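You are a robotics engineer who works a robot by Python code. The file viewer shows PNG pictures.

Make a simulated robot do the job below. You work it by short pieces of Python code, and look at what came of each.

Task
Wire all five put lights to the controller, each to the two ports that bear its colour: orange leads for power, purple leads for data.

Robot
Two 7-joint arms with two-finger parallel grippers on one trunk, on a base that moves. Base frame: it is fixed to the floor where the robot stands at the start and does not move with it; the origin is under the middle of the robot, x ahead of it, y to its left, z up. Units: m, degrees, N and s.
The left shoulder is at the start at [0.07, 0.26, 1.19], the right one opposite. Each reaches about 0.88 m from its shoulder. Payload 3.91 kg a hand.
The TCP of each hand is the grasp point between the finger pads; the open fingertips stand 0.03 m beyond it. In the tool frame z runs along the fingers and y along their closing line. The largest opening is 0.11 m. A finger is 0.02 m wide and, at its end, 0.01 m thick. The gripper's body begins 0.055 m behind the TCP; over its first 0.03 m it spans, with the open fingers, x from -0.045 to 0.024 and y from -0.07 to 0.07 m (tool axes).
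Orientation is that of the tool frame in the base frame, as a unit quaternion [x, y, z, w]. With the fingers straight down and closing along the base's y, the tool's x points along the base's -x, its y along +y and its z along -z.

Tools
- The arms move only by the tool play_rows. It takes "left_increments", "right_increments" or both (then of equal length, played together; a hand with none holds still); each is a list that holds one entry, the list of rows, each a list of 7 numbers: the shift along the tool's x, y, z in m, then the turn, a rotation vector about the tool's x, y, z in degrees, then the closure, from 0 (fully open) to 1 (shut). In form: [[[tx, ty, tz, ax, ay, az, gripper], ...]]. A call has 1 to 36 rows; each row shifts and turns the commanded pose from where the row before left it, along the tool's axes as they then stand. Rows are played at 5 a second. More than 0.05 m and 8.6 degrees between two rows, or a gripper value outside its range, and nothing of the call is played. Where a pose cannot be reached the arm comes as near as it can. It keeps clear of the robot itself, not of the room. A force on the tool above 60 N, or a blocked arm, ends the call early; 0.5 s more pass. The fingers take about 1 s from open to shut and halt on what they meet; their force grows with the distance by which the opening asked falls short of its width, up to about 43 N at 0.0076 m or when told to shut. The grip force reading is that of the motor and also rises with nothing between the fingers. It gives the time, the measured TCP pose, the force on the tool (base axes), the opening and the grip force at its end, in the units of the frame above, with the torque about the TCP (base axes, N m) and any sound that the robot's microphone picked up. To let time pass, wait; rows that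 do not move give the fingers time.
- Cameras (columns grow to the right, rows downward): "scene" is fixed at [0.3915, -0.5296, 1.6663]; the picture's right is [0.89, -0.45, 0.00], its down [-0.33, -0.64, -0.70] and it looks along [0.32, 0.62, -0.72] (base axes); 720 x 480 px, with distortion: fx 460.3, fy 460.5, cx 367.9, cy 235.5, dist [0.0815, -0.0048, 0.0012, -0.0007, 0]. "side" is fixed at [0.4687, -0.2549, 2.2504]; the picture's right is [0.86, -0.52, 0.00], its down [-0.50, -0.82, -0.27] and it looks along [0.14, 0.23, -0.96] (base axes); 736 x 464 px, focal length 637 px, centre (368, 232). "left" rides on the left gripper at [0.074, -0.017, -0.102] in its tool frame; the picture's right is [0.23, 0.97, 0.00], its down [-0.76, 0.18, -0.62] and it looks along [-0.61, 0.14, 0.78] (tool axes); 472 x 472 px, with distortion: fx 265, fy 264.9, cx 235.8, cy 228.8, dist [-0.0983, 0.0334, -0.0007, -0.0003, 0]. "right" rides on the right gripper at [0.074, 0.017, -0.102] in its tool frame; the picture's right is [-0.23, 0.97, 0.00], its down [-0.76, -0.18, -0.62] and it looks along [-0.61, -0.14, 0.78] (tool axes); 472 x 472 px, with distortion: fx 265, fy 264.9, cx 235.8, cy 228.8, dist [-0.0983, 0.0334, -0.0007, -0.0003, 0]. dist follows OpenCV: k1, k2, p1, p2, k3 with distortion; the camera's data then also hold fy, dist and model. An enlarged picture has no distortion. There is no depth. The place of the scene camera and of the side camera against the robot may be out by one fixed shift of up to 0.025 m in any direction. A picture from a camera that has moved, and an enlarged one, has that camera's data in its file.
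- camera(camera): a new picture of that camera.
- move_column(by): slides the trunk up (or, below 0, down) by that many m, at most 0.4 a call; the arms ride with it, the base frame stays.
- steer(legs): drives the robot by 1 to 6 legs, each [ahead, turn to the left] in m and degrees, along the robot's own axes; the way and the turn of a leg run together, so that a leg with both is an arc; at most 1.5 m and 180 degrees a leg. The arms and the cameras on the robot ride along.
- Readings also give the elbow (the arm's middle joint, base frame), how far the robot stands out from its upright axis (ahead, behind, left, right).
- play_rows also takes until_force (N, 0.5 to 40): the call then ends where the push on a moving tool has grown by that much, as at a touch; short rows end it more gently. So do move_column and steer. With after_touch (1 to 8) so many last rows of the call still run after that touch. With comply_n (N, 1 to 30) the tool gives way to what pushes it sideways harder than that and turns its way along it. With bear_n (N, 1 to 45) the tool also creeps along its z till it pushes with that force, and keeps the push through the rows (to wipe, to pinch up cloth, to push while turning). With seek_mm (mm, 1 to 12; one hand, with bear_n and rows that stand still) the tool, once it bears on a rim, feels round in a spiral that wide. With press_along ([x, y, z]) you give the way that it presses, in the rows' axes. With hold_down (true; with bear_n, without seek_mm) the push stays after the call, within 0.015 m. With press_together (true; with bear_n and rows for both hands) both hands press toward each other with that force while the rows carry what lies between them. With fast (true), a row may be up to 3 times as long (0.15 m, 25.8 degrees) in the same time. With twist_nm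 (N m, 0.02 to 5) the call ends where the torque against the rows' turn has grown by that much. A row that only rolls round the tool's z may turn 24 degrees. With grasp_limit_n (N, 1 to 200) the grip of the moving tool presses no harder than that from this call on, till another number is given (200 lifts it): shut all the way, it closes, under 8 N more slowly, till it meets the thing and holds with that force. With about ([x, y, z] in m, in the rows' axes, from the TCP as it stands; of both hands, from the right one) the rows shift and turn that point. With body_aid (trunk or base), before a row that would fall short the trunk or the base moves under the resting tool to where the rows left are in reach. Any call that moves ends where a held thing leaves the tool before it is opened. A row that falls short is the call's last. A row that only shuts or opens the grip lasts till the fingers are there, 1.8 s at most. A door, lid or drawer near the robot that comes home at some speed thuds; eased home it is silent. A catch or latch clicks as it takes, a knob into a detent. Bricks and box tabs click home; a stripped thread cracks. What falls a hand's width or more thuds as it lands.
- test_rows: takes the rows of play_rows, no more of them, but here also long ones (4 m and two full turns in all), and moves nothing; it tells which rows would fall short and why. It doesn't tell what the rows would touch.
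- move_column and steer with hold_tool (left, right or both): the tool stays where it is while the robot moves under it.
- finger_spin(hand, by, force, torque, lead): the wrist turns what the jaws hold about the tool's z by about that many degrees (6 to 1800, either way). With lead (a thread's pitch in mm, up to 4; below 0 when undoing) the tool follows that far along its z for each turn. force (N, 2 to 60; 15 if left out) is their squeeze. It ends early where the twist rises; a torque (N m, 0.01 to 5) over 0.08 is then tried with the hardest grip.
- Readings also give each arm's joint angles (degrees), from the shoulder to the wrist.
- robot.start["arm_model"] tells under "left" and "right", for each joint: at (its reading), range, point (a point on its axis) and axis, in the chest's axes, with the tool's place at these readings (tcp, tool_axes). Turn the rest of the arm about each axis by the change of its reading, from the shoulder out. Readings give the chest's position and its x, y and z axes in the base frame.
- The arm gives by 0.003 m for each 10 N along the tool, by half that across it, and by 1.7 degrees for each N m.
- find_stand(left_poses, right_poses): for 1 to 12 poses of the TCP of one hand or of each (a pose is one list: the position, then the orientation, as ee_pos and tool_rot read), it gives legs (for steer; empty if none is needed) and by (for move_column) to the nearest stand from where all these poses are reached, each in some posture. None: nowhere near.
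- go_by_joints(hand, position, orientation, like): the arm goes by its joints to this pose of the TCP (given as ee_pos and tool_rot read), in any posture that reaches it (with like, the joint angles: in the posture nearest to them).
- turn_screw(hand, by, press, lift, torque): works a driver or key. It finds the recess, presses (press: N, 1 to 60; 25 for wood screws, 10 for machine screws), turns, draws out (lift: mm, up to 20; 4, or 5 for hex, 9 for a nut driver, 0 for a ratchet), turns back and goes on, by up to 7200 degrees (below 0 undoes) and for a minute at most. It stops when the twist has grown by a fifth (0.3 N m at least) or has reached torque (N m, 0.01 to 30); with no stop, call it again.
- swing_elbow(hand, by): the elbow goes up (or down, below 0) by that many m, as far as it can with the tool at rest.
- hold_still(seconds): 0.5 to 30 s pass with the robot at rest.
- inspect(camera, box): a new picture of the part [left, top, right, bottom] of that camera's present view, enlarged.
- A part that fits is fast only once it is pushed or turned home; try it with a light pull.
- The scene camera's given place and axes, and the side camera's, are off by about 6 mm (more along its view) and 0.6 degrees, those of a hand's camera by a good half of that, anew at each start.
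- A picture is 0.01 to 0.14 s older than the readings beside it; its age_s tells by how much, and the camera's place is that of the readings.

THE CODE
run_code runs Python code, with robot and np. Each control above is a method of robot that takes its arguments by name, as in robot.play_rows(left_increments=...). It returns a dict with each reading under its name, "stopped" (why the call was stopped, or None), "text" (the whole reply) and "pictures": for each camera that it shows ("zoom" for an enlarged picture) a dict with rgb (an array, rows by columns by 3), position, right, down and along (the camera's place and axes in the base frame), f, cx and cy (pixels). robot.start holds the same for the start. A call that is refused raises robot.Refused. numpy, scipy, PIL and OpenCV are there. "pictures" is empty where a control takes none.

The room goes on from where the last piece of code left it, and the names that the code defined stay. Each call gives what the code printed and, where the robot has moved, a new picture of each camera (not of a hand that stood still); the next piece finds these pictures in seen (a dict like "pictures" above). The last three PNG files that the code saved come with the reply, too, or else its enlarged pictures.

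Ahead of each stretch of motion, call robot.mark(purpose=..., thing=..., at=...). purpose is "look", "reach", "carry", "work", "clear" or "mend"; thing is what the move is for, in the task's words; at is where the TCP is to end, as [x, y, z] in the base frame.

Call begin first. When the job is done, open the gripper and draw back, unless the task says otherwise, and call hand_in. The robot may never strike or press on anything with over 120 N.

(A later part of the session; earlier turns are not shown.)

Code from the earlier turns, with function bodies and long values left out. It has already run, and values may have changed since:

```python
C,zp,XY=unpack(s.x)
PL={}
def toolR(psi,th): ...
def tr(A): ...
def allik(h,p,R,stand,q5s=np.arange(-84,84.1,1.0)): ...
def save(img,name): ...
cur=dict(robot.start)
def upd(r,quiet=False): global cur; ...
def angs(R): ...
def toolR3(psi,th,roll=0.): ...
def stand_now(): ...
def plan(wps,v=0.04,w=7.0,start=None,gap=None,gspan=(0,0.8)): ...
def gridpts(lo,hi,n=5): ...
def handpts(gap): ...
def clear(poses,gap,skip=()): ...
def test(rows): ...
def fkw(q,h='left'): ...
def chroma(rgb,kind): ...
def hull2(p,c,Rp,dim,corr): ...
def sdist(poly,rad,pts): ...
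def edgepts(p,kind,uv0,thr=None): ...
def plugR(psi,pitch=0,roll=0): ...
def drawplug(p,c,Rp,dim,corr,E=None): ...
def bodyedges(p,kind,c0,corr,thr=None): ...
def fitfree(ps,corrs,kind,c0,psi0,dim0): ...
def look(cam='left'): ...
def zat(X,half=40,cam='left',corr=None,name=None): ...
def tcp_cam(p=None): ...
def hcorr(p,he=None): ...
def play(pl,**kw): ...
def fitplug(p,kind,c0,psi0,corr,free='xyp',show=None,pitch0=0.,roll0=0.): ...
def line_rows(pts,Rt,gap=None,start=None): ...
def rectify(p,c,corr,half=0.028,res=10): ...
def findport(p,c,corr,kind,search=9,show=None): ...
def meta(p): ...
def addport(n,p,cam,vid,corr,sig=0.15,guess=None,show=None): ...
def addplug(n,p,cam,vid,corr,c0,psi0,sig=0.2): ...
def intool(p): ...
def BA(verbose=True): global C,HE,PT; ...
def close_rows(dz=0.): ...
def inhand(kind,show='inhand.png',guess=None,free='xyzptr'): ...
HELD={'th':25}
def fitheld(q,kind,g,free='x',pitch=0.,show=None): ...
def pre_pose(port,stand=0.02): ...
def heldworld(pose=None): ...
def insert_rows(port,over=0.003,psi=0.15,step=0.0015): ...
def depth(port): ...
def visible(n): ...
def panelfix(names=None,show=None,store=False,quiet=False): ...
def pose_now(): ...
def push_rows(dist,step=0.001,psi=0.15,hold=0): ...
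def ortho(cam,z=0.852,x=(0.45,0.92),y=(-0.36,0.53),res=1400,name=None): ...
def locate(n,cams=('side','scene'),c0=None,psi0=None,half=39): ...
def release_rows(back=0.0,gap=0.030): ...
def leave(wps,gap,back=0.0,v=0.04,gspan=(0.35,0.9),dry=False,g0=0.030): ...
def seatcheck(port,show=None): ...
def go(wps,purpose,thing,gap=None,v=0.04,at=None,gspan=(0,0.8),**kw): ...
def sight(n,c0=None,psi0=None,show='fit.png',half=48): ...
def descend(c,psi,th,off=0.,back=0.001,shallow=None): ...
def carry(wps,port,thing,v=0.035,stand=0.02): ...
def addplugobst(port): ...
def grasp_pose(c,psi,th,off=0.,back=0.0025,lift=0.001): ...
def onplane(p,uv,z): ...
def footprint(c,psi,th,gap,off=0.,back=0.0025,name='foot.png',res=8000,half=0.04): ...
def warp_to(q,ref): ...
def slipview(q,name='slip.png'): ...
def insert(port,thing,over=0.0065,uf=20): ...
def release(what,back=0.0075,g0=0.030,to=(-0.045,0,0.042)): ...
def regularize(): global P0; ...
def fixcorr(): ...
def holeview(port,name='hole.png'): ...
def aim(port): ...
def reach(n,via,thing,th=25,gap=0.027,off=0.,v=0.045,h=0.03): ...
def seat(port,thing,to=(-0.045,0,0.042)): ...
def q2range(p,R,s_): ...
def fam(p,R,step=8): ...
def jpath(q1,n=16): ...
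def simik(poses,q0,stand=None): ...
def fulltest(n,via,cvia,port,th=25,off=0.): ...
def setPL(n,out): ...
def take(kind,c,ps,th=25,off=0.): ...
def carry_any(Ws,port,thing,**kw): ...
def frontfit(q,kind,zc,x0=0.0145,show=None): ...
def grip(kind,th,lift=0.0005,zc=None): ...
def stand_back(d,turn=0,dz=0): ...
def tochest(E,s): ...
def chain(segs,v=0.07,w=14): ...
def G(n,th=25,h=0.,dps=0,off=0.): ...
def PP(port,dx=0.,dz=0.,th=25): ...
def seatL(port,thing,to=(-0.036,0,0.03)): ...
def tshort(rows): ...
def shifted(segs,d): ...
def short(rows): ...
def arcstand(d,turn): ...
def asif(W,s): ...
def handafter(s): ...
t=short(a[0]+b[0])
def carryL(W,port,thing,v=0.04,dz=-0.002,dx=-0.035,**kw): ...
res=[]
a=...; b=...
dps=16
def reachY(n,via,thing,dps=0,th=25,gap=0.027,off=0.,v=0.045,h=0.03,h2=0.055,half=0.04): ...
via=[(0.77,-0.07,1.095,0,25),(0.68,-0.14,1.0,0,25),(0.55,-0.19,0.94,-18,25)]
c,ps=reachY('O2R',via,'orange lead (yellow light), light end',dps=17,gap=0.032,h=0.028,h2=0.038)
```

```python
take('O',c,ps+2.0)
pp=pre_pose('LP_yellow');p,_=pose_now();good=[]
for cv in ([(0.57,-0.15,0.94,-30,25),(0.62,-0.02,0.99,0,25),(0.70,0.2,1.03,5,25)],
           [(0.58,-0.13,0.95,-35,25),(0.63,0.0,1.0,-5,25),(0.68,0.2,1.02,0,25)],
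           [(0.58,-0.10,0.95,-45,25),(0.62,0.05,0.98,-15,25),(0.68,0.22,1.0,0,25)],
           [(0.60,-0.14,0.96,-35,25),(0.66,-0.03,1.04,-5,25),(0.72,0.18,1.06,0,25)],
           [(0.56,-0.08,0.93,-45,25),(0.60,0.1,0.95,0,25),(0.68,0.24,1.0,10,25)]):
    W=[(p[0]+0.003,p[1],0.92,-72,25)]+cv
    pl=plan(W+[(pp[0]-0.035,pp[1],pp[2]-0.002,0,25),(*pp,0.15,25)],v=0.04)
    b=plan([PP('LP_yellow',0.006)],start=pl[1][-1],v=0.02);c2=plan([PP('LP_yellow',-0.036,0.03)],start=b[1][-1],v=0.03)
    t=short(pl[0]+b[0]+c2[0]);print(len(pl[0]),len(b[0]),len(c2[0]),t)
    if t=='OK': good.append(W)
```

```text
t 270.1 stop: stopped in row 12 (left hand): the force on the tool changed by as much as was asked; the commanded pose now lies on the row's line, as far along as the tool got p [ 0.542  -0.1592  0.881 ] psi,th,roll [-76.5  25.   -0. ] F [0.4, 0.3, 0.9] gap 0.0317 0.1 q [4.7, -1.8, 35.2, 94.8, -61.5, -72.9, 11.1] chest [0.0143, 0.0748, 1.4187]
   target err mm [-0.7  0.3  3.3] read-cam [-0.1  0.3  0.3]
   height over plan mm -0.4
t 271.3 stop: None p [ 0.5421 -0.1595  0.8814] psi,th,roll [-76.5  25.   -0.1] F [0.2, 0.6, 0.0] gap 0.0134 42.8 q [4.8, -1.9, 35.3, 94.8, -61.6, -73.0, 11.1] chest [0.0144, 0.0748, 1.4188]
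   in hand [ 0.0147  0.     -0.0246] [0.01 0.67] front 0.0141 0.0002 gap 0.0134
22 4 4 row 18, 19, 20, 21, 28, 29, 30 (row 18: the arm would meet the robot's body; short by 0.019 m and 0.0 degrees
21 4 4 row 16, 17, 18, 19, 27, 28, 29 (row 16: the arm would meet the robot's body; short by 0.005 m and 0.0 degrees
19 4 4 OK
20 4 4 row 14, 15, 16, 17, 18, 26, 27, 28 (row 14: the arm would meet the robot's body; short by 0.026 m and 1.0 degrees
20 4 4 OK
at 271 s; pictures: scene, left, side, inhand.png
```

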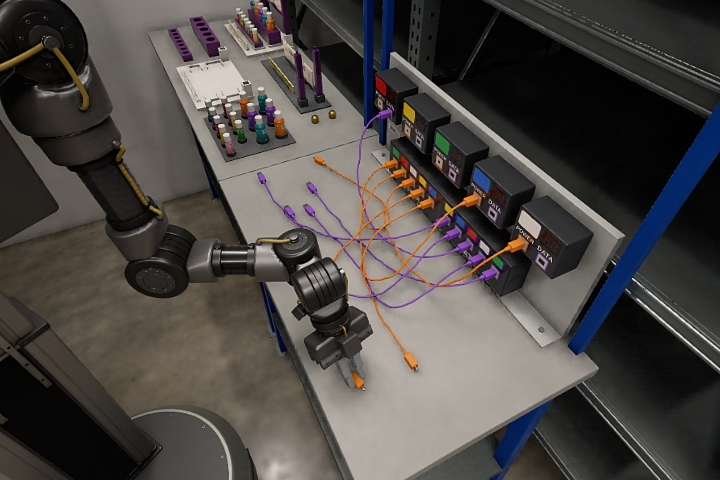

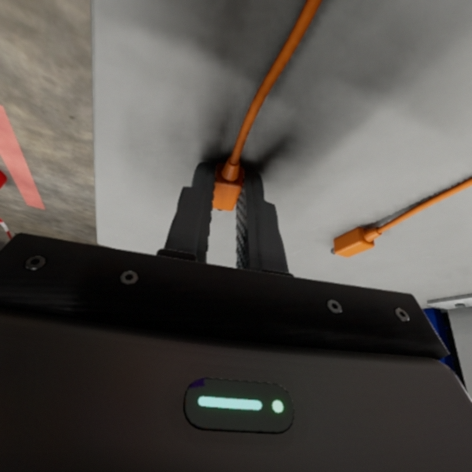

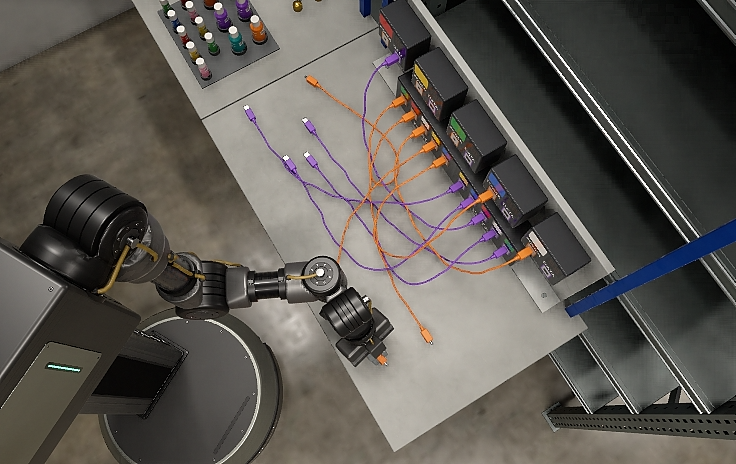

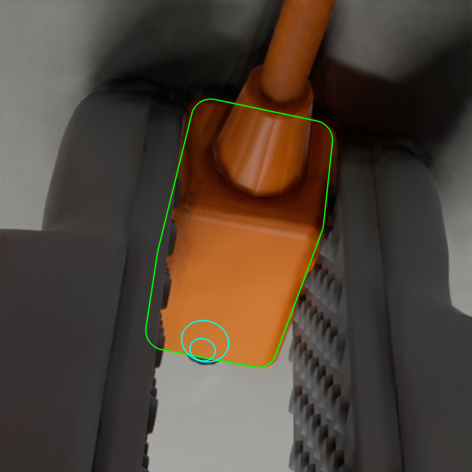

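```python
r=carryL(good[0],'LP_yellow','orange lead (yellow light), light end')
ortho('scene',name='map.png')
```

```text
rows 19 [('fing-lights', 0.0348), ('box-lights', 0.0498), ('fing-LD_red', 0.0579)]
t 277.3 stop: None p [0.8325 0.2467 1.0748] psi,th,roll [-0.1 25.5  0.3] F [-0.3, 0.9, 0.6] gap 0.0134 42.8 q [-51.2, 65.3, 55.4, 87.4, -68.3, -29.8, 119.3] chest [0.0148, 0.0741, 1.4191]
   target err mm [ 1.5 -0.6  0.6] read-cam [ 0.1 -0.4 -0.1]
   refit (array([ 0.0146,  0.    , -0.0246]), np.float64(0.0), array([-0.  , -0.04])) (np.float64(0.014006265328687005), np.float64(6.895732332334729e-05)) held [ 0.0147  0.     -0.0246]
   fix ['LD_yellow', 'LD_red', 'LP_green', 'LP_red', 'CP_red', 'CP_white'] dTCP mm [-0.28  0.09 -0.12] rot [ 0.03 -0.12  0.01] res [ 0.6  0.4 -0.8 -2.2 -0.3 -0.3  0.6  0.6 -0.4  0.7  0.3  0.4]
   tip - port mm [-18.67  -0.05   0.95] F [-0.3, 0.9, 0.6] T [-0.02, -0.01, 0.03]
at 278 s; pictures: scene, left, side, slip.png, map.png
```

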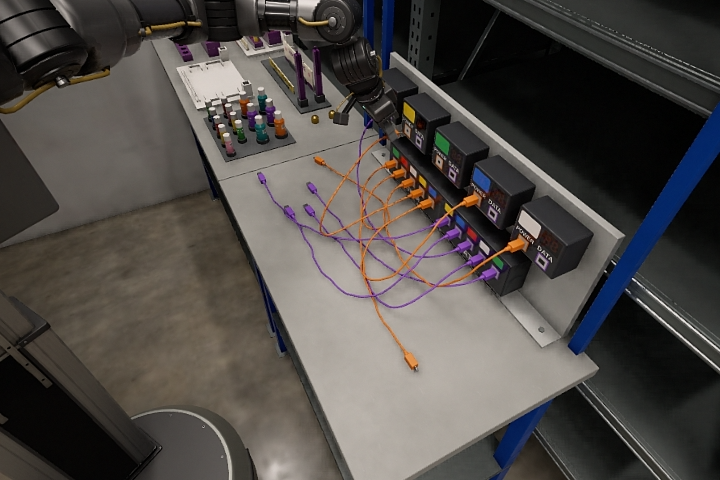

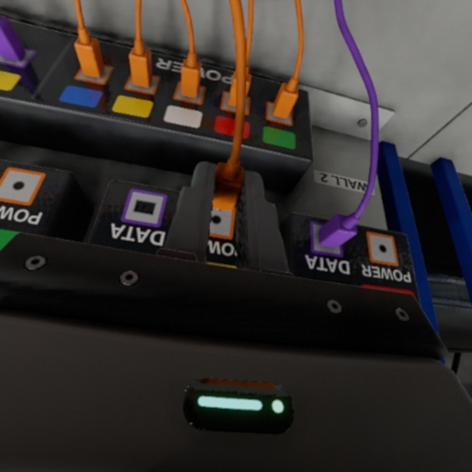

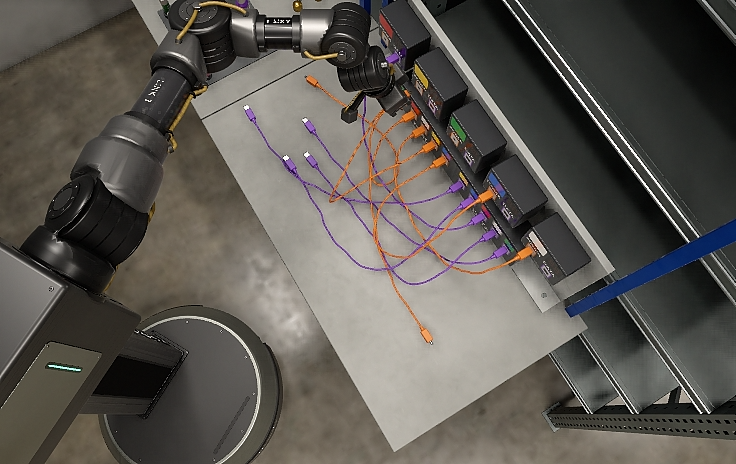

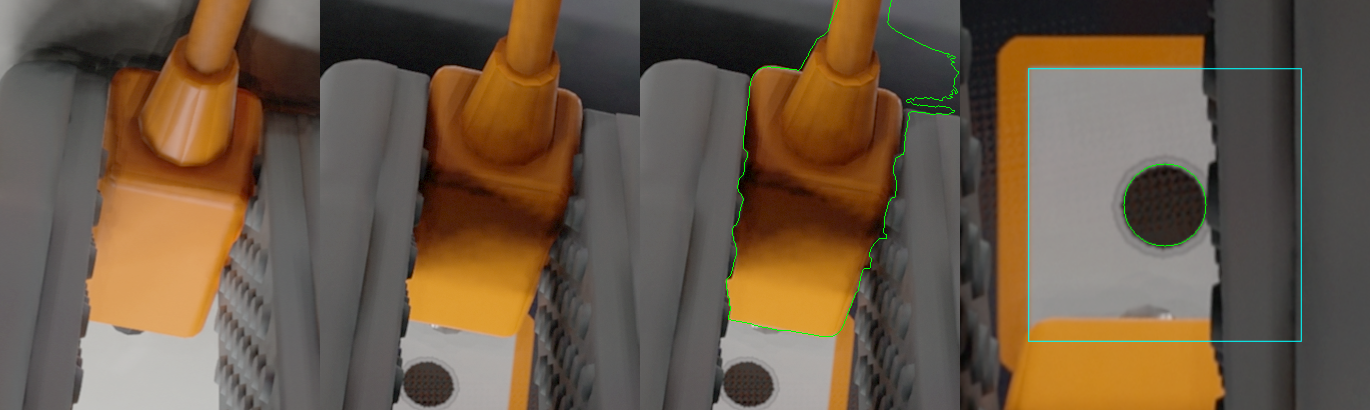

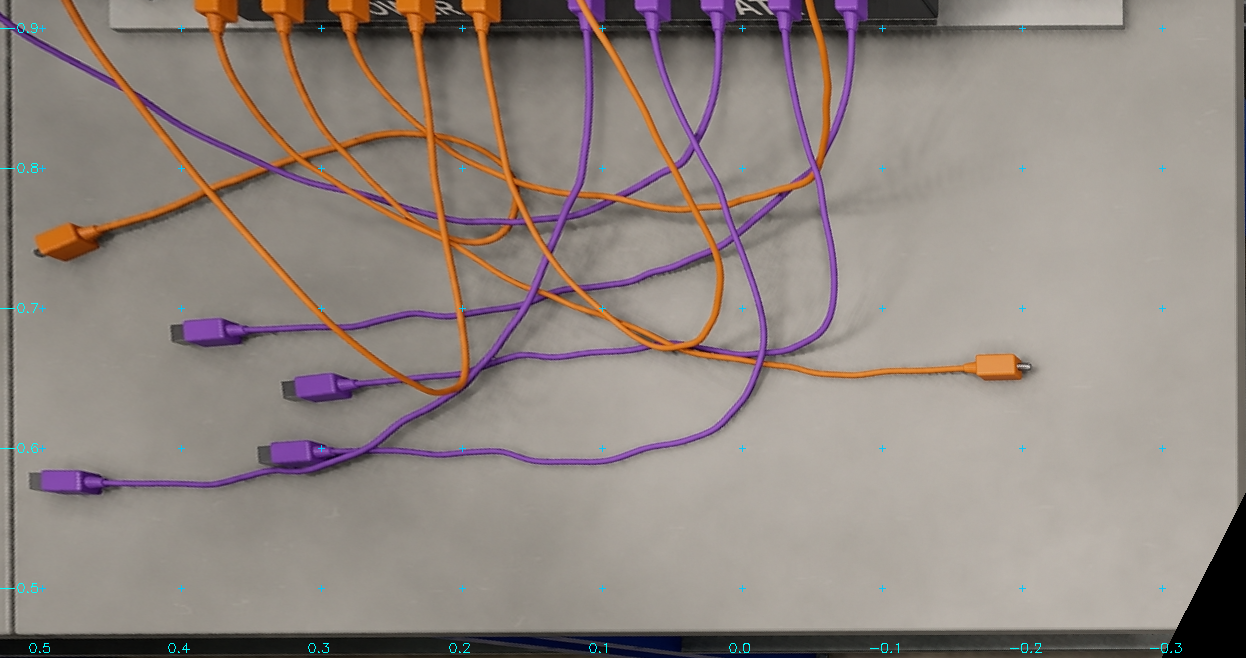

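```python
print(cur['left_elbow'])
seatL('LP_yellow','orange lead (yellow light), light end')
ortho('scene',name='map.png')
```

```text
[0.5372, 0.3978, 1.321]
t 281.0 stop: None p [0.8595 0.2477 1.0751] psi,th,roll [ 0.4 24.  -0.1] F [-10.0, -1.4, -1.2] gap 0.0134 42.7 q [-46.2, 69.2, 50.8, 78.0, -67.4, -26.3, 115.4] chest [0.0136, 0.0745, 1.4181]
   | heard: snap
   target err mm [-5.5  0.1  1.1] read-cam [-0.   0.7  0.7]
   tip - port mm [8.5  0.15 0.06] F [-10.0, -1.4, -1.2] T [-0.03, 0.26, -0.03]
t 283.8 stop: None p [0.8207 0.2459 1.1043] psi,th,roll [ 0.1 25.  -0.2] F [0.1, 0.7, -0.6] gap 0.0268 0.1 q [-49.8, 64.1, 62.5, 91.1, -78.3, -31.3, 122.7] chest [0.0146, 0.0748, 1.4184]
   target err mm [-1.2 -1.4 -0.5] read-cam [ 0.  -0.3  0.1]
at 284 s; pictures: scene, left, side, slip.png, seat.png, map.png
```

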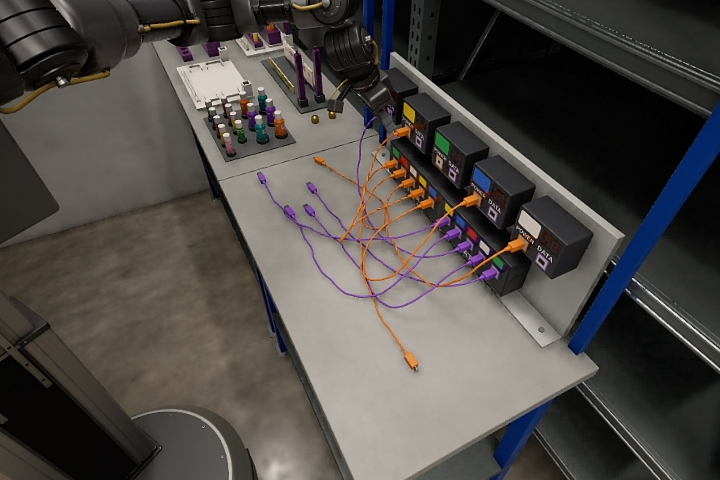

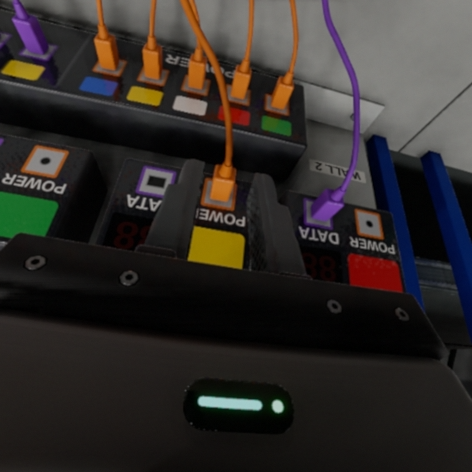

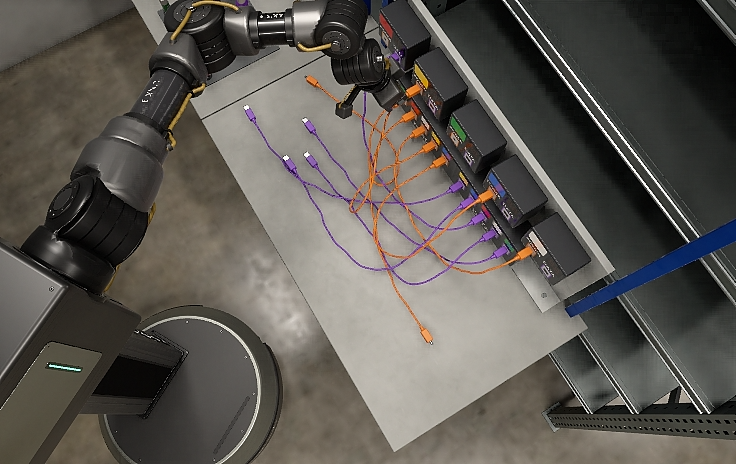

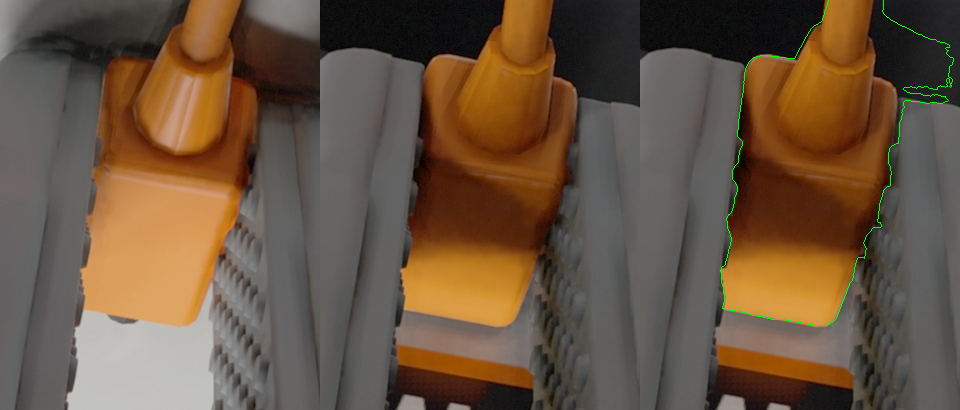

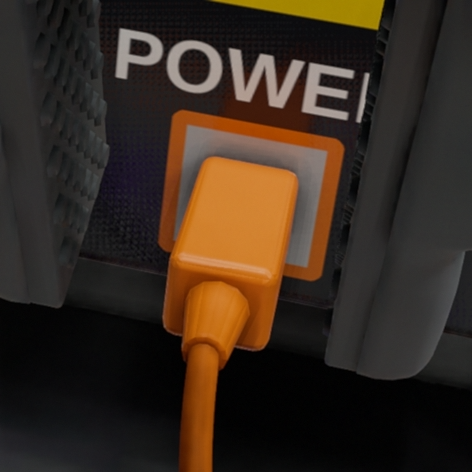

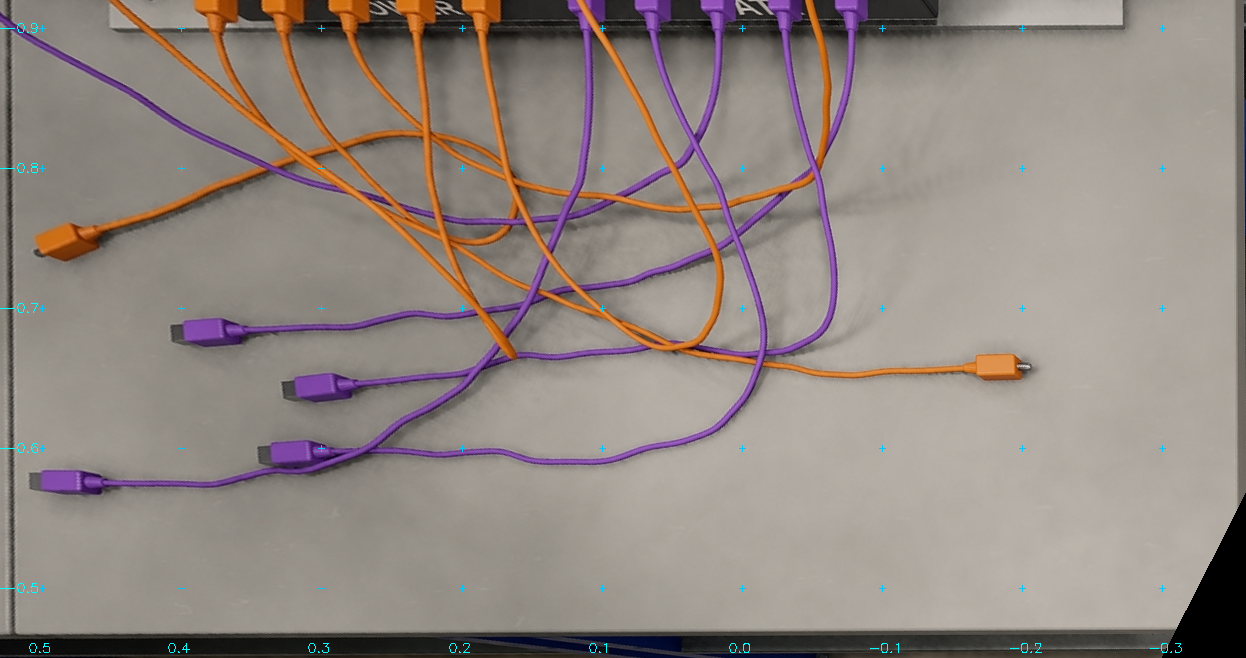

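```python
look('side');look('scene')
a=zat((0.72,0.13,0.87),120,'side',C['side']);save(a['rgb'],'a.png')
b=zat((0.72,0.13,0.87),120,'scene',C['scene']);save(b['rgb'],'b.png')
for n in ('P1L','P2L','P3L','P4L','O5L'):
    o=locate(n);setPL(n,o);print(PL[n])
ortho('side',name='map.png')
for via in ([(0.76,0.27,1.10,5,25),(0.66,0.38,1.02,45,25)],[(0.76,0.27,1.10,0,25),(0.64,0.38,1.0,10,25)],[(0.76,0.27,1.10,20,25),(0.66,0.38,1.04,80,25)]):
    a=plan(via+[G('P1L',25,0.055),G('P1L',25,0.03)],v=0.045);b=plan([G('P1L',25,-0.006)],v=0.008,start=a[1][-1]);print(len(a[0]),short(a[0]+b[0]))
```

```text
P1L side [0.5745 0.473  0.857 ] 90.6 0.21
   P1L scene [0.5746 0.4729 0.857 ] 89.7 0.13
(array([0.5745, 0.4729, 0.857 ]), 90.14347748677339)
   P2L side [0.5948 0.3114 0.857 ] 95.4 0.2
   P2L scene [0.5949 0.3115 0.857 ] 95.7 0.26
(array([0.5948, 0.3114, 0.857 ]), 95.54208881450072)
   P3L side [0.6418 0.2943 0.857 ] 97.5 0.15
   P3L scene [0.6418 0.2943 0.857 ] 97.9 0.12
(array([0.6418, 0.2943, 0.857 ]), 97.69066797235556)
   P4L side [0.681  0.3729 0.857 ] 95.2 0.11
   P4L scene [0.6809 0.3727 0.857 ] 95.3 0.13
(array([0.681 , 0.3728, 0.857 ]), 95.25059355402944)
   O5L side [0.7449 0.4762 0.857 ] 112.4 0.18
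   O5L scene [0.7451 0.4763 0.857 ] 111.6 0.16
(array([0.745 , 0.4763, 0.857 ]), 111.98761058569721)
15 row 8, 9, 10, 11, 12 (row 8: joint 5, 7 at its end ; short by 0.006 m and 2.0 degrees
18 row 14, 15, 16 (row 14: joint 5, 7 at its end ; short by 0.004 m and 3.0 degrees
16 row 5, 6, 7, 8, 9, 10, 11 (row 5: joint 1, 5 at its end ; short by 0.006 m and 2.0 degrees
at 284 s; pictures: scene, side, a.png, b.png, map.png
```

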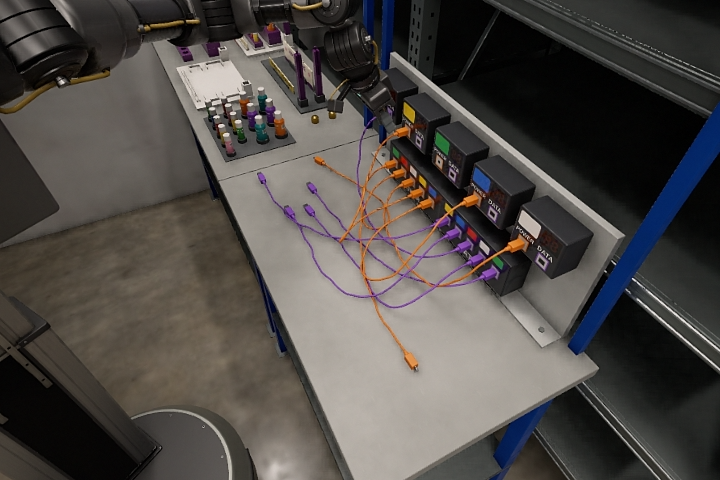

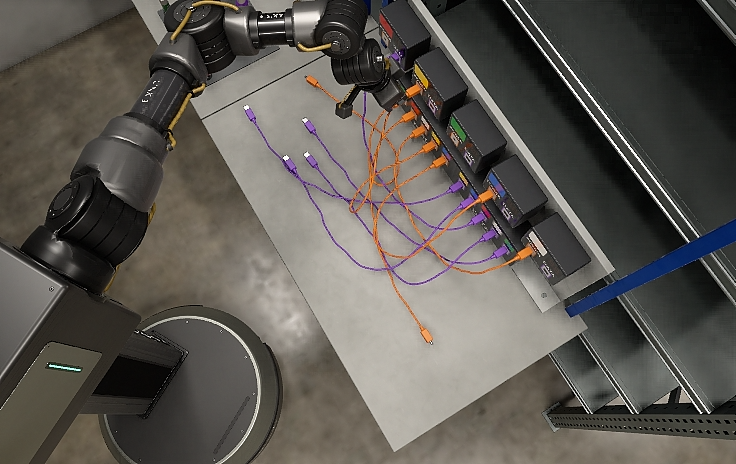

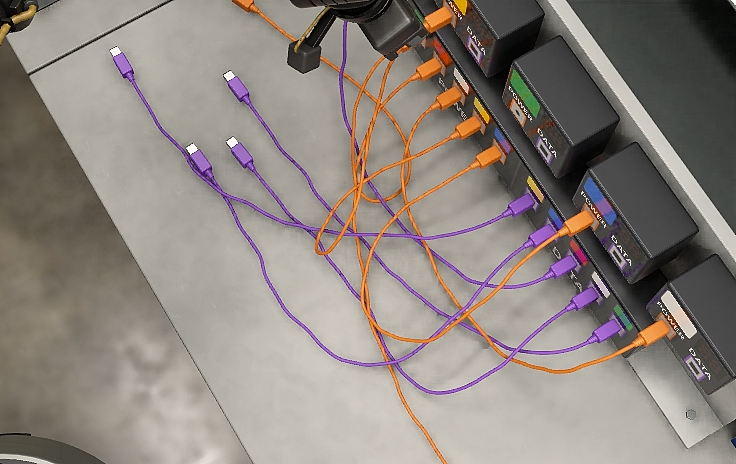

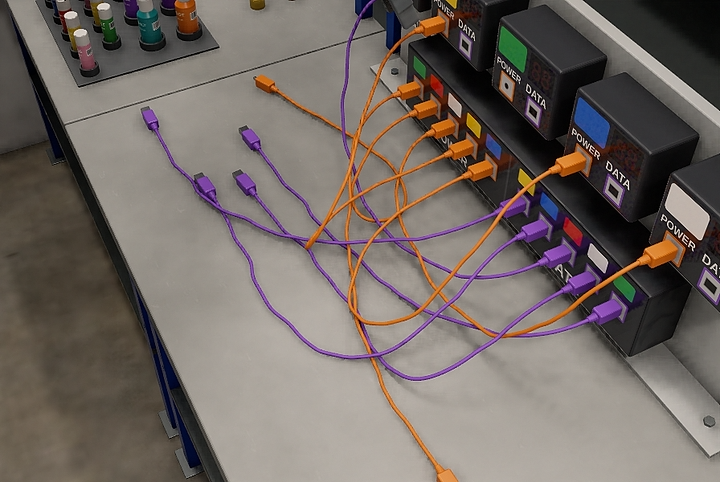

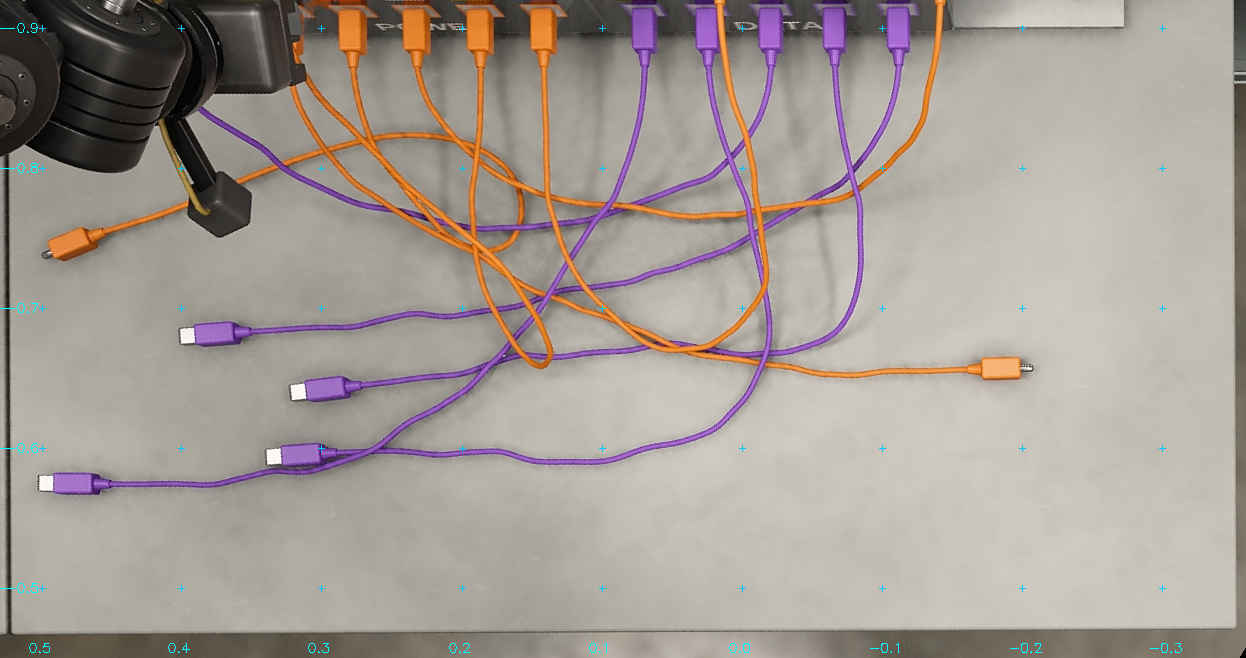

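```python
w=G('P1L',25,0.045);pT,RT=np.array(w[:3]),toolR(w[3],w[4])
o=allik('left',pT,RT,stand_now());o=o[(o[:,10]>1.0)&(o[:,7]>8)];q0=np.array(cur['left_joint angles']);print(q0)
for s in o[::7]:
    P=jpath(s[:7],20);cl=clear(P[1:],0.027);zs=[p[2] for p,_ in P];dev=max(np.linalg.norm(np.cross(p-P[0][0],(pT-P[0][0])/np.linalg.norm(pT-P[0][0]))) for p,_ in P)
    print(s[:8].round(0),s[8:11].round(2),'dq',np.abs(s[:7]-q0).max().round(0),'minz',round(min(zs),3),'dev',round(dev,3),cl[:2])
```

```text
[-49.8  64.1  62.5  91.1 -78.3 -31.3 122.7]
[ 146.   87.  117.   99.  -15.  -18. -114.   24.] [0.61 0.33 1.4 ] dq 237.0 minz 0.927 dev 0.74 [('fing-lights', 0.0261), ('fing-table', 0.0449)]
[ 45.  39. 136.  96.  51. -29. -70.  11.] [0.59 0.11 1.21] dq 193.0 minz 0.926 dev 0.508 [('fing-lights', 0.0099), ('fing-table', 0.0448)]
[ 40.  35. 130.  95.  58. -32. -65.  17.] [0.57 0.11 1.18] dq 188.0 minz 0.926 dev 0.477 [('fing-lights', 0.0081), ('fing-table', 0.0448)]
[ 34.  30. 124.  94.  65. -37. -60.  19.] [0.54 0.11 1.15] dq 183.0 minz 0.926 dev 0.444 [('fing-lights', 0.0044), ('fing-board', 0.0404)]
[ 28.  27. 117.  92.  72. -42. -55.  12.] [0.51 0.12 1.12] dq 178.0 minz 0.926 dev 0.412 [('fing-lights', 0.0033), ('fing-board', 0.0371)]
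[ 115.  135. -139.   92.  -72.  -42. -154.    8.] [0.41 0.47 1.29] dq 276.0 minz 0.927 dev 0.208 [('fing-lights', 0.0052), ('fing-LP_yellow', 0.0257)]
[ -48.   93.  -50.   99.  -14.  -18. -114.   18.] [0.61 0.32 1.4 ] dq 236.0 minz 0.892 dev 0.149 [('fing-table', 0.0059), ('fing-LP_yellow', 0.0112)]
[-16.  12.  98.  93. -69. -97. 123.  15.] [0.32 0.29 1.07] dq 65.0 minz 0.927 dev 0.106 [('fing-LD_red', 0.0206), ('fing-lights', 0.026)]
[-17.  11.  96.  94. -62. -96. 118.  19.] [0.31 0.29 1.07] dq 65.0 minz 0.927 dev 0.106 [('fing-LD_red', 0.0187), ('fing-lights', 0.0243)]
[-17.  10.  94.  95. -55. -95. 113.  20.] [0.31 0.29 1.07] dq 64.0 minz 0.927 dev 0.107 [('fing-LD_red', 0.0175), ('fing-lights', 0.0226)]
[-18.   9.  92.  96. -48. -95. 108.  20.] [0.3  0.29 1.07] dq 64.0 minz 0.927 dev 0.108 [('fing-LD_red', 0.0166), ('fing-lights', 0.0204)]
[-19.   9.  90.  97. -41. -95. 103.  20.] [0.29 0.29 1.07] dq 63.0 minz 0.927 dev 0.109 [('fing-LD_red', 0.016), ('fing-lights', 0.0181)]
[-20.   8.  88.  98. -34. -95.  98.  20.] [0.29 0.29 1.07] dq 63.0 minz 0.927 dev 0.111 [('fing-lights', 0.0157), ('fing-LD_red', 0.0157)]
[-20.   8.  86.  98. -27. -94.  94.  21.] [0.28 0.29 1.07] dq 63.0 minz 0.927 dev 0.113 [('fing-lights', 0.0132), ('fing-LD_red', 0.0159)]
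[-21.   7.  84.  98. -20. -94.  89.  21.] [0.28 0.3  1.07] dq 63.0 minz 0.927 dev 0.115 [('fing-lights', 0.0106), ('fing-LD_red', 0.0163)]
[-22.   7.  82.  99. -13. -94.  84.  21.] [0.28 0.3  1.07] dq 65.0 minz 0.927 dev 0.117 [('fing-lights', 0.0079), ('fing-LD_red', 0.017)]
[-23.   7.  79.  99.  -6. -94.  80.  21.] [0.27 0.3  1.07] dq 72.0 minz 0.927 dev 0.119 [('fing-lights', 0.005), ('fing-LD_red', 0.0179)]
[-23.   7.  77.  99.   1. -94.  75.  21.] [0.27 0.3  1.07] dq 79.0 minz 0.927 dev 0.122 [('fing-lights', 0.0018), ('fing-LD_red', 0.0187)]
[-24.   8.  75.  99.   8. -94.  70.  21.] [0.27 0.31 1.08] dq 86.0 minz 0.927 dev 0.125 [('fing-lights', 0.0), ('fing-LD_red', 0.0198)]
[-25.   8.  73.  99.  15. -94.  66.  21.] [0.27 0.31 1.08] dq 93.0 minz 0.927 dev 0.128 [('fing-lights', 0.0), ('fing-LP_yellow', 0.0205)]
[-25.   8.  70.  98.  22. -94.  61.  21.] [0.28 0.31 1.08] dq 100.0 minz 0.927 dev 0.132 [('fing-lights', 0.0), ('fing-LP_yellow', 0.0207)]
[-26.   9.  68.  98.  29. -94.  56.  21.] [0.28 0.32 1.08] dq 107.0 minz 0.927 dev 0.136 [('fing-lights', 0.0), ('fing-LP_yellow', 0.0208)]
[-26.  10.  66.  97.  36. -95.  52.  20.] [0.28 0.32 1.08] dq 114.0 minz 0.927 dev 0.141 [('fing-lights', 0.0), ('fing-LP_yellow', 0.0205)]
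[-27.  11.  64.  97.  43. -95.  47.  20.] [0.28 0.32 1.08] dq 121.0 minz 0.927 dev 0.145 [('fing-lights', 0.0), ('fing-LP_yellow', 0.0203)]
[-27.  12.  62.  96.  50. -95.  42.  20.] [0.29 0.33 1.09] dq 128.0 minz 0.927 dev 0.15 [('fing-lights', 0.0), ('fing-LP_yellow', 0.0201)]
[-27.  13.  60.  95.  57. -96.  37.  19.] [0.3  0.33 1.09] dq 135.0 minz 0.927 dev 0.156 [('fing-lights', 0.0), ('fing-LP_yellow', 0.0201)]
[-28.  14.  58.  94.  64. -96.  32.  19.] [0.3  0.33 1.09] dq 142.0 minz 0.927 dev 0.162 [('fing-lights', 0.0), ('fing-LP_yellow', 0.0202)]
[-28.  15.  56.  93.  71. -97.  27.  13.] [0.31 0.34 1.09] dq 149.0 minz 0.927 dev 0.168 [('fing-lights', 0.0), ('fing-LP_yellow', 0.0205)]
at 284 s; pictures: none, as the robot has not moved
```

```python
def reachtest(n,via,dps=0,h2=0.05,h=0.03,v=0.045,w=7.0,off=0.):
    a=plan(list(via)+[G(n,25,h2,dps,off),G(n,25,h,dps,off)],v=v,w=w);b=plan([G(n,25,-0.006,dps,off)],v=0.008,start=a[1][-1]);return len(a[0]),short(a[0]+b[0])
for via in ([(0.75,0.27,1.10,0,25),(0.62,0.36,0.97,0,25),(0.57,0.44,0.93,30,25)],
            [(0.75,0.27,1.10,0,25),(0.64,0.36,0.97,10,25),(0.58,0.45,0.93,50,25)],
            [(0.75,0.27,1.10,0,25),(0.66,0.40,0.97,20,25),(0.60,0.48,0.93,55,25)],
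            [(0.75,0.27,1.10,0,20),(0.64,0.36,0.99,20,10),(0.58,0.45,0.94,60,15)],
            [(0.75,0.27,1.10,0,30),(0.64,0.36,0.99,20,38),(0.58,0.45,0.94,60,32)]):
    for dps in (0,-16): print(via[1:],dps,reachtest('P1L',via,dps,h2=0.04))
```

```text
[(0.62, 0.36, 0.97, 0, 25), (0.57, 0.44, 0.93, 30, 25)] 0 (20, 'row 18, 19 (row 18: joint 5, 7 at its end ; short by 0.001 m and 4.0 degrees')
[(0.62, 0.36, 0.97, 0, 25), (0.57, 0.44, 0.93, 30, 25)] -16 (18, 'OK')
[(0.64, 0.36, 0.97, 10, 25), (0.58, 0.45, 0.93, 50, 25)] 0 (18, 'row 16, 17 (row 16: joint 5, 7 at its end ; short by 0.001 m and 4.0 degrees')
[(0.64, 0.36, 0.97, 10, 25), (0.58, 0.45, 0.93, 50, 25)] -16 (16, 'OK')
[(0.66, 0.4, 0.97, 20, 25), (0.6, 0.48, 0.93, 55, 25)] 0 (17, 'row 16 (row 16: joint 5, 7 at its end ; short by 0.006 m and 5.0 degrees')
[(0.66, 0.4, 0.97, 20, 25), (0.6, 0.48, 0.93, 55, 25)] -16 (15, 'OK')
[(0.64, 0.36, 0.99, 20, 10), (0.58, 0.45, 0.94, 60, 15)] 0 (17, 'row 15, 16 (row 15: joint 5, 7 at its end ; short by 0.004 m and 7.0 degrees')
[(0.64, 0.36, 0.99, 20, 10), (0.58, 0.45, 0.94, 60, 15)] -16 (15, 'OK')
[(0.64, 0.36, 0.99, 20, 38), (0.58, 0.45, 0.94, 60, 32)] 0 (17, 'OK')
[(0.64, 0.36, 0.99, 20, 38), (0.58, 0.45, 0.94, 60, 32)] -16 (15, 'OK')
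at 284 s; pictures: scene, side
```

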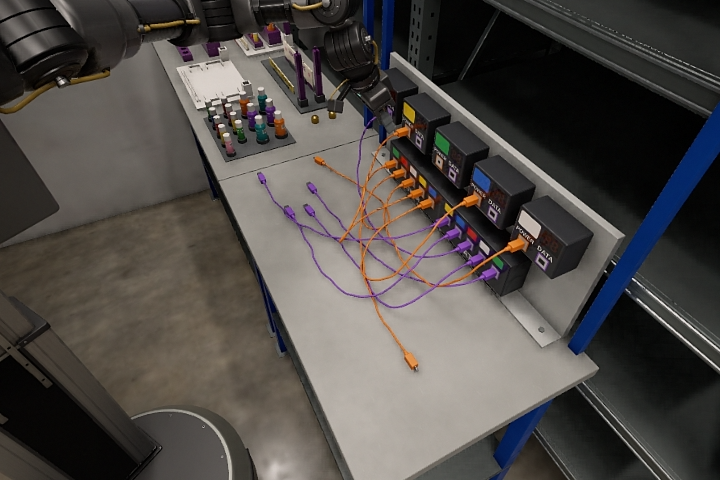

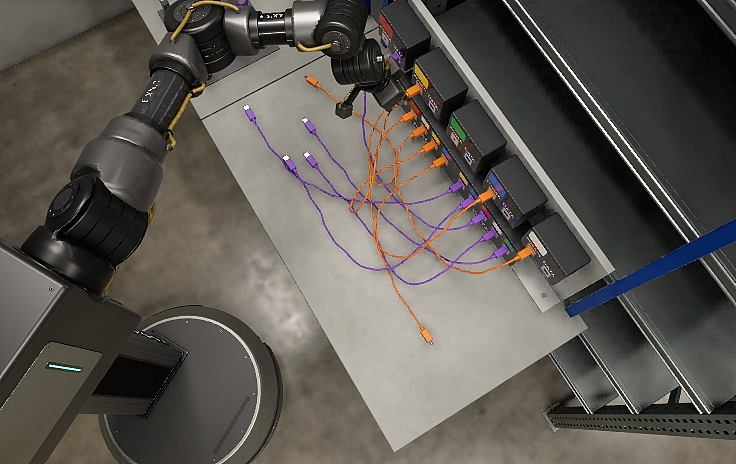

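```python
via=[(0.75,0.27,1.10,0,27),(0.64,0.36,0.985,15,30),(0.58,0.45,0.935,55,28)]
c,ps=reachY('P1L',via,'purple lead (yellow light), light end',dps=-15,gap=0.032,h=0.03,h2=0.04);print(c,ps,cur['left_elbow'])
ortho('scene',name='map.png')
```

```text
clear [('fing-table', 0.0298), ('fing-LP_yellow', 0.0373)]
t 287.2 stop: None p [0.5682 0.4591 0.9143] psi,th,roll [75.4 25.2  0.5] F [0.9, 0.7, 0.2] gap 0.0315 0.0 q [-39.4, 18.6, 72.7, 92.1, -80.8, -70.9, 153.4] chest [0.0141, 0.0748, 1.4189]
   target err mm [-2.5  0.9  2.9] read-cam [-0.7 -0.2 -0.2]
   sight P1L [0.5741 0.4728 0.857 ] 90.0 0.12 | free z [0.5736 0.4705 0.8589] 89.7 0.08
[0.5741 0.4728 0.857 ] 74.88267570457451 [0.3016, 0.404, 1.1411]
at 287 s; pictures: scene, left, side, foot.png, map.png
```

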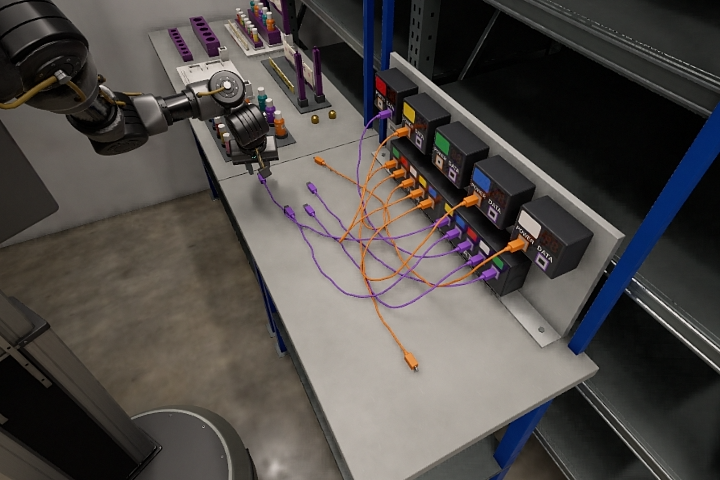

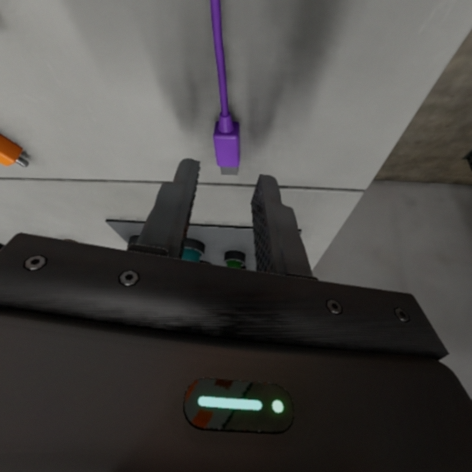

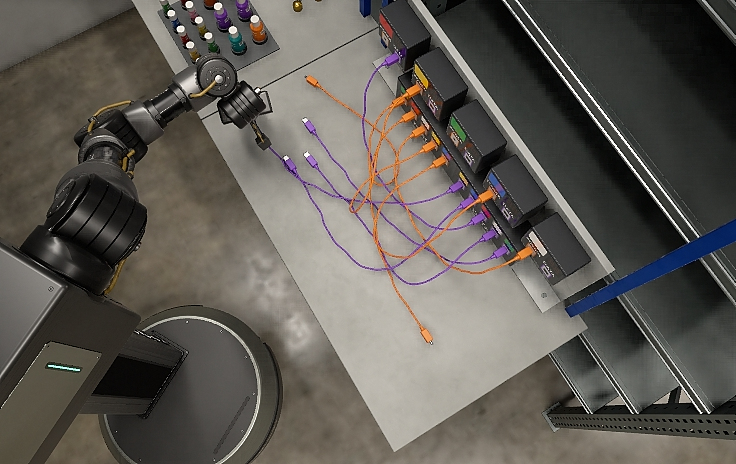

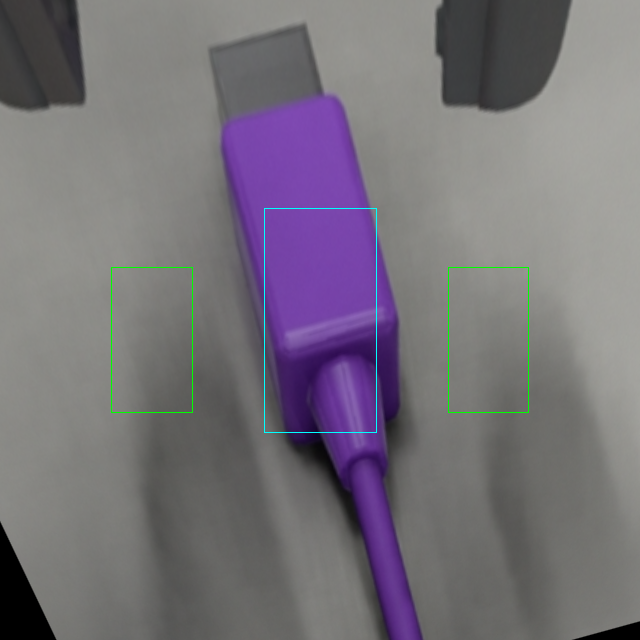

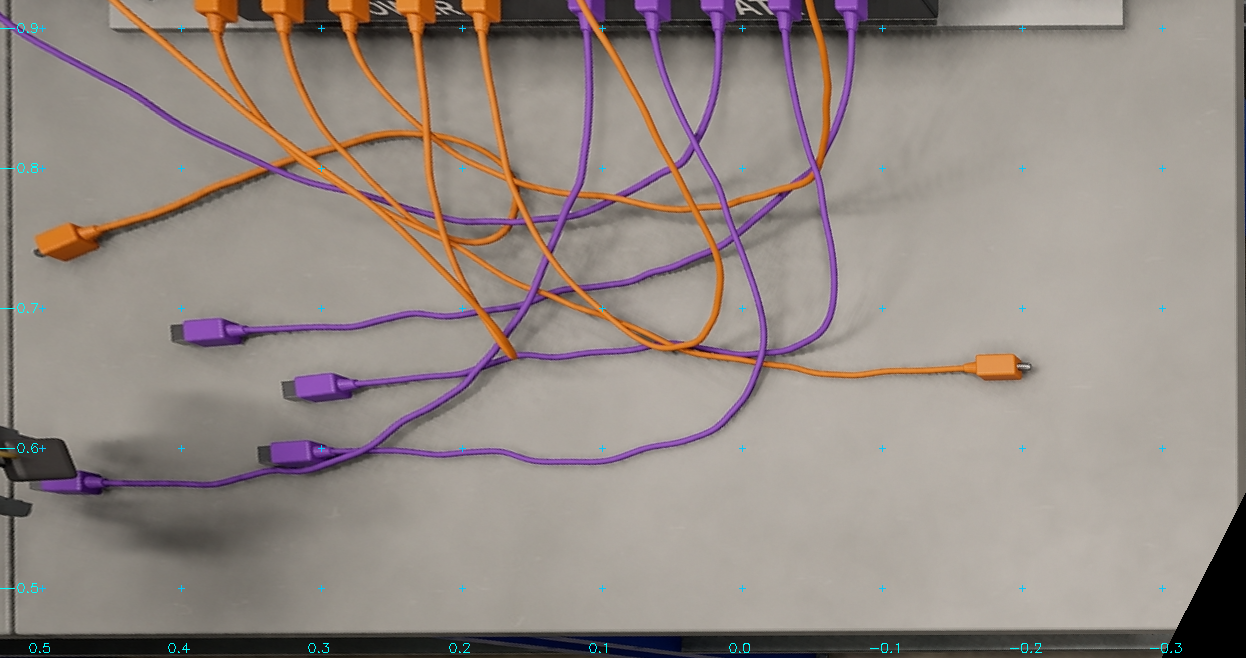

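```python
take('P',c,ps)
def carrytest(port,Ws,dz=-0.002,dx=-0.035,v=0.04):
    pp=pre_pose(port);th=HELD['th'];good=[]
    for W in Ws:
        pl=plan(list(W)+[(pp[0]+dx,pp[1],pp[2]+dz,0,th),(*pp,0.15,th)],v=v)
        b=plan([PP(port,0.006,0,th)],start=pl[1][-1],v=0.02);c2=plan([PP(port,-0.036,0.03,th)],start=b[1][-1],v=0.03)
        t=short(pl[0]+b[0]+c2[0]);print(len(pl[0]),len(b[0]),len(c2[0]),t)
        if t=='OK': good.append(W)
    return good
p,_=pose_now();W0=(p[0],p[1]-0.005,0.93,70,25)
good=carrytest('LD_yellow',[[W0,(0.59,0.36,1.0,40,25),(0.64,0.2,1.05,5,25)],[W0,(0.60,0.36,1.0,25,25),(0.67,0.21,1.06,0,25)],[W0,(0.60,0.38,0.98,15,25),(0.68,0.22,1.05,-5,25)]])
```

```text
t 290.3 stop: stopped in row 13 (left hand): the force on the tool changed by as much as was asked; the commanded pose now lies on the row's line, as far along as the tool got p [0.571  0.4588 0.8813] psi,th,roll [74.8 25.1 -0. ] F [0.2, -1.5, 0.8] gap 0.0315 0.0 q [-42.5, 17.9, 64.1, 89.2, -60.3, -66.6, 141.7] chest [0.0142, 0.0748, 1.4188]
   target err mm [ 0.5 -0.8  3.5] read-cam [-0.3  0.4 -0.4]
   height over plan mm -0.2
t 292.0 stop: None p [0.5701 0.4598 0.8819] psi,th,roll [74.7 25.  -0. ] F [-0.6, 0.1, 1.2] gap 0.0137 40.8 q [-42.5, 17.8, 64.4, 89.3, -60.8, -66.6, 141.8] chest [0.0142, 0.0748, 1.4189]
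   in hand [ 0.0112  0.     -0.0246] [ 0.02 -0.01] front 0.0108 0.0 gap 0.0137
16 4 4 OK
17 4 4 OK
18 4 4 OK
at 292 s; pictures: scene, left, side, inhand.png
```

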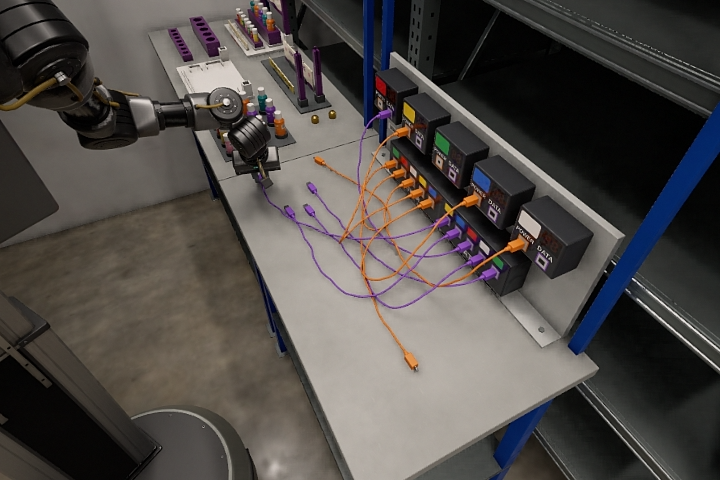

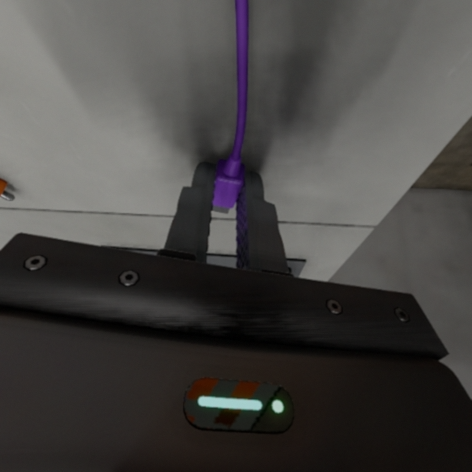

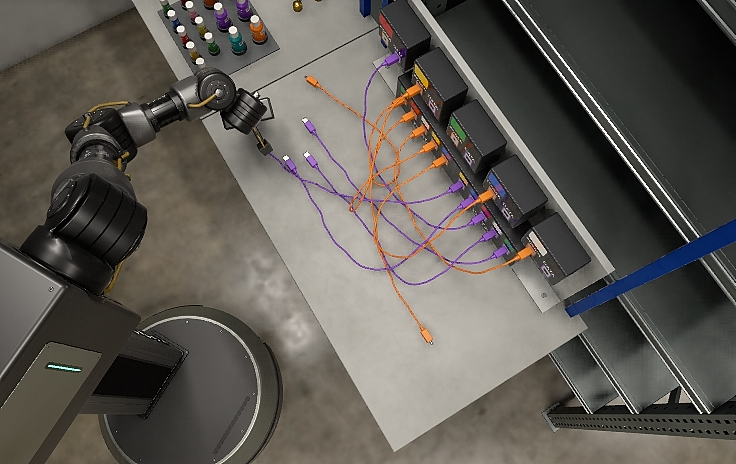

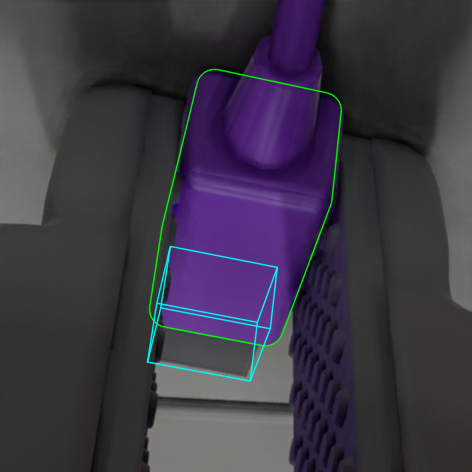

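```python
r=carryL(good[0],'LD_yellow','purple lead (yellow light), light end');print(cur['left_elbow'])
ortho('scene',name='map.png')
```

```text
rows 16 [('fing-LP_yellow', 0.0255), ('fing-lights', 0.0341), ('box-lights', 0.0493)]
t 295.7 stop: None p [0.8331 0.1978 1.0748] psi,th,roll [ 0.3 25.1 -0.1] F [-0.7, -0.5, -1.0] gap 0.0137 41.4 q [-47.8, 71.4, 46.5, 89.2, -67.3, -29.4, 129.1] chest [0.0136, 0.075, 1.4197]
   target err mm [1.5 0.6 0.6] read-cam [-0.1 -0.  -0.3]
   refit (array([-0.0075,  0.    , -0.0246]), np.float64(0.0), array([-0.62, -5.33])) (np.float64(0.01095095709089497), np.float64(1.1546331786679993e-05)) held [ 0.0112  0.     -0.0246]
   fix ['LP_green', 'LD_red', 'CP_yellow', 'LP_red'] dTCP mm [ 0.63 -0.28 -0.65] rot [ 0.03 -0.12  0.13] res [-0.1  0.  -0.6 -2.   0.6  1.5  0.5  0.7]
   tip - port mm [-17.72   0.58   0.32] F [-0.7, -0.5, -1.0] T [0.02, 0.0, 0.0]
[0.5662, 0.3714, 1.3377]
at 296 s; pictures: scene, left, side, slip.png, map.png
```

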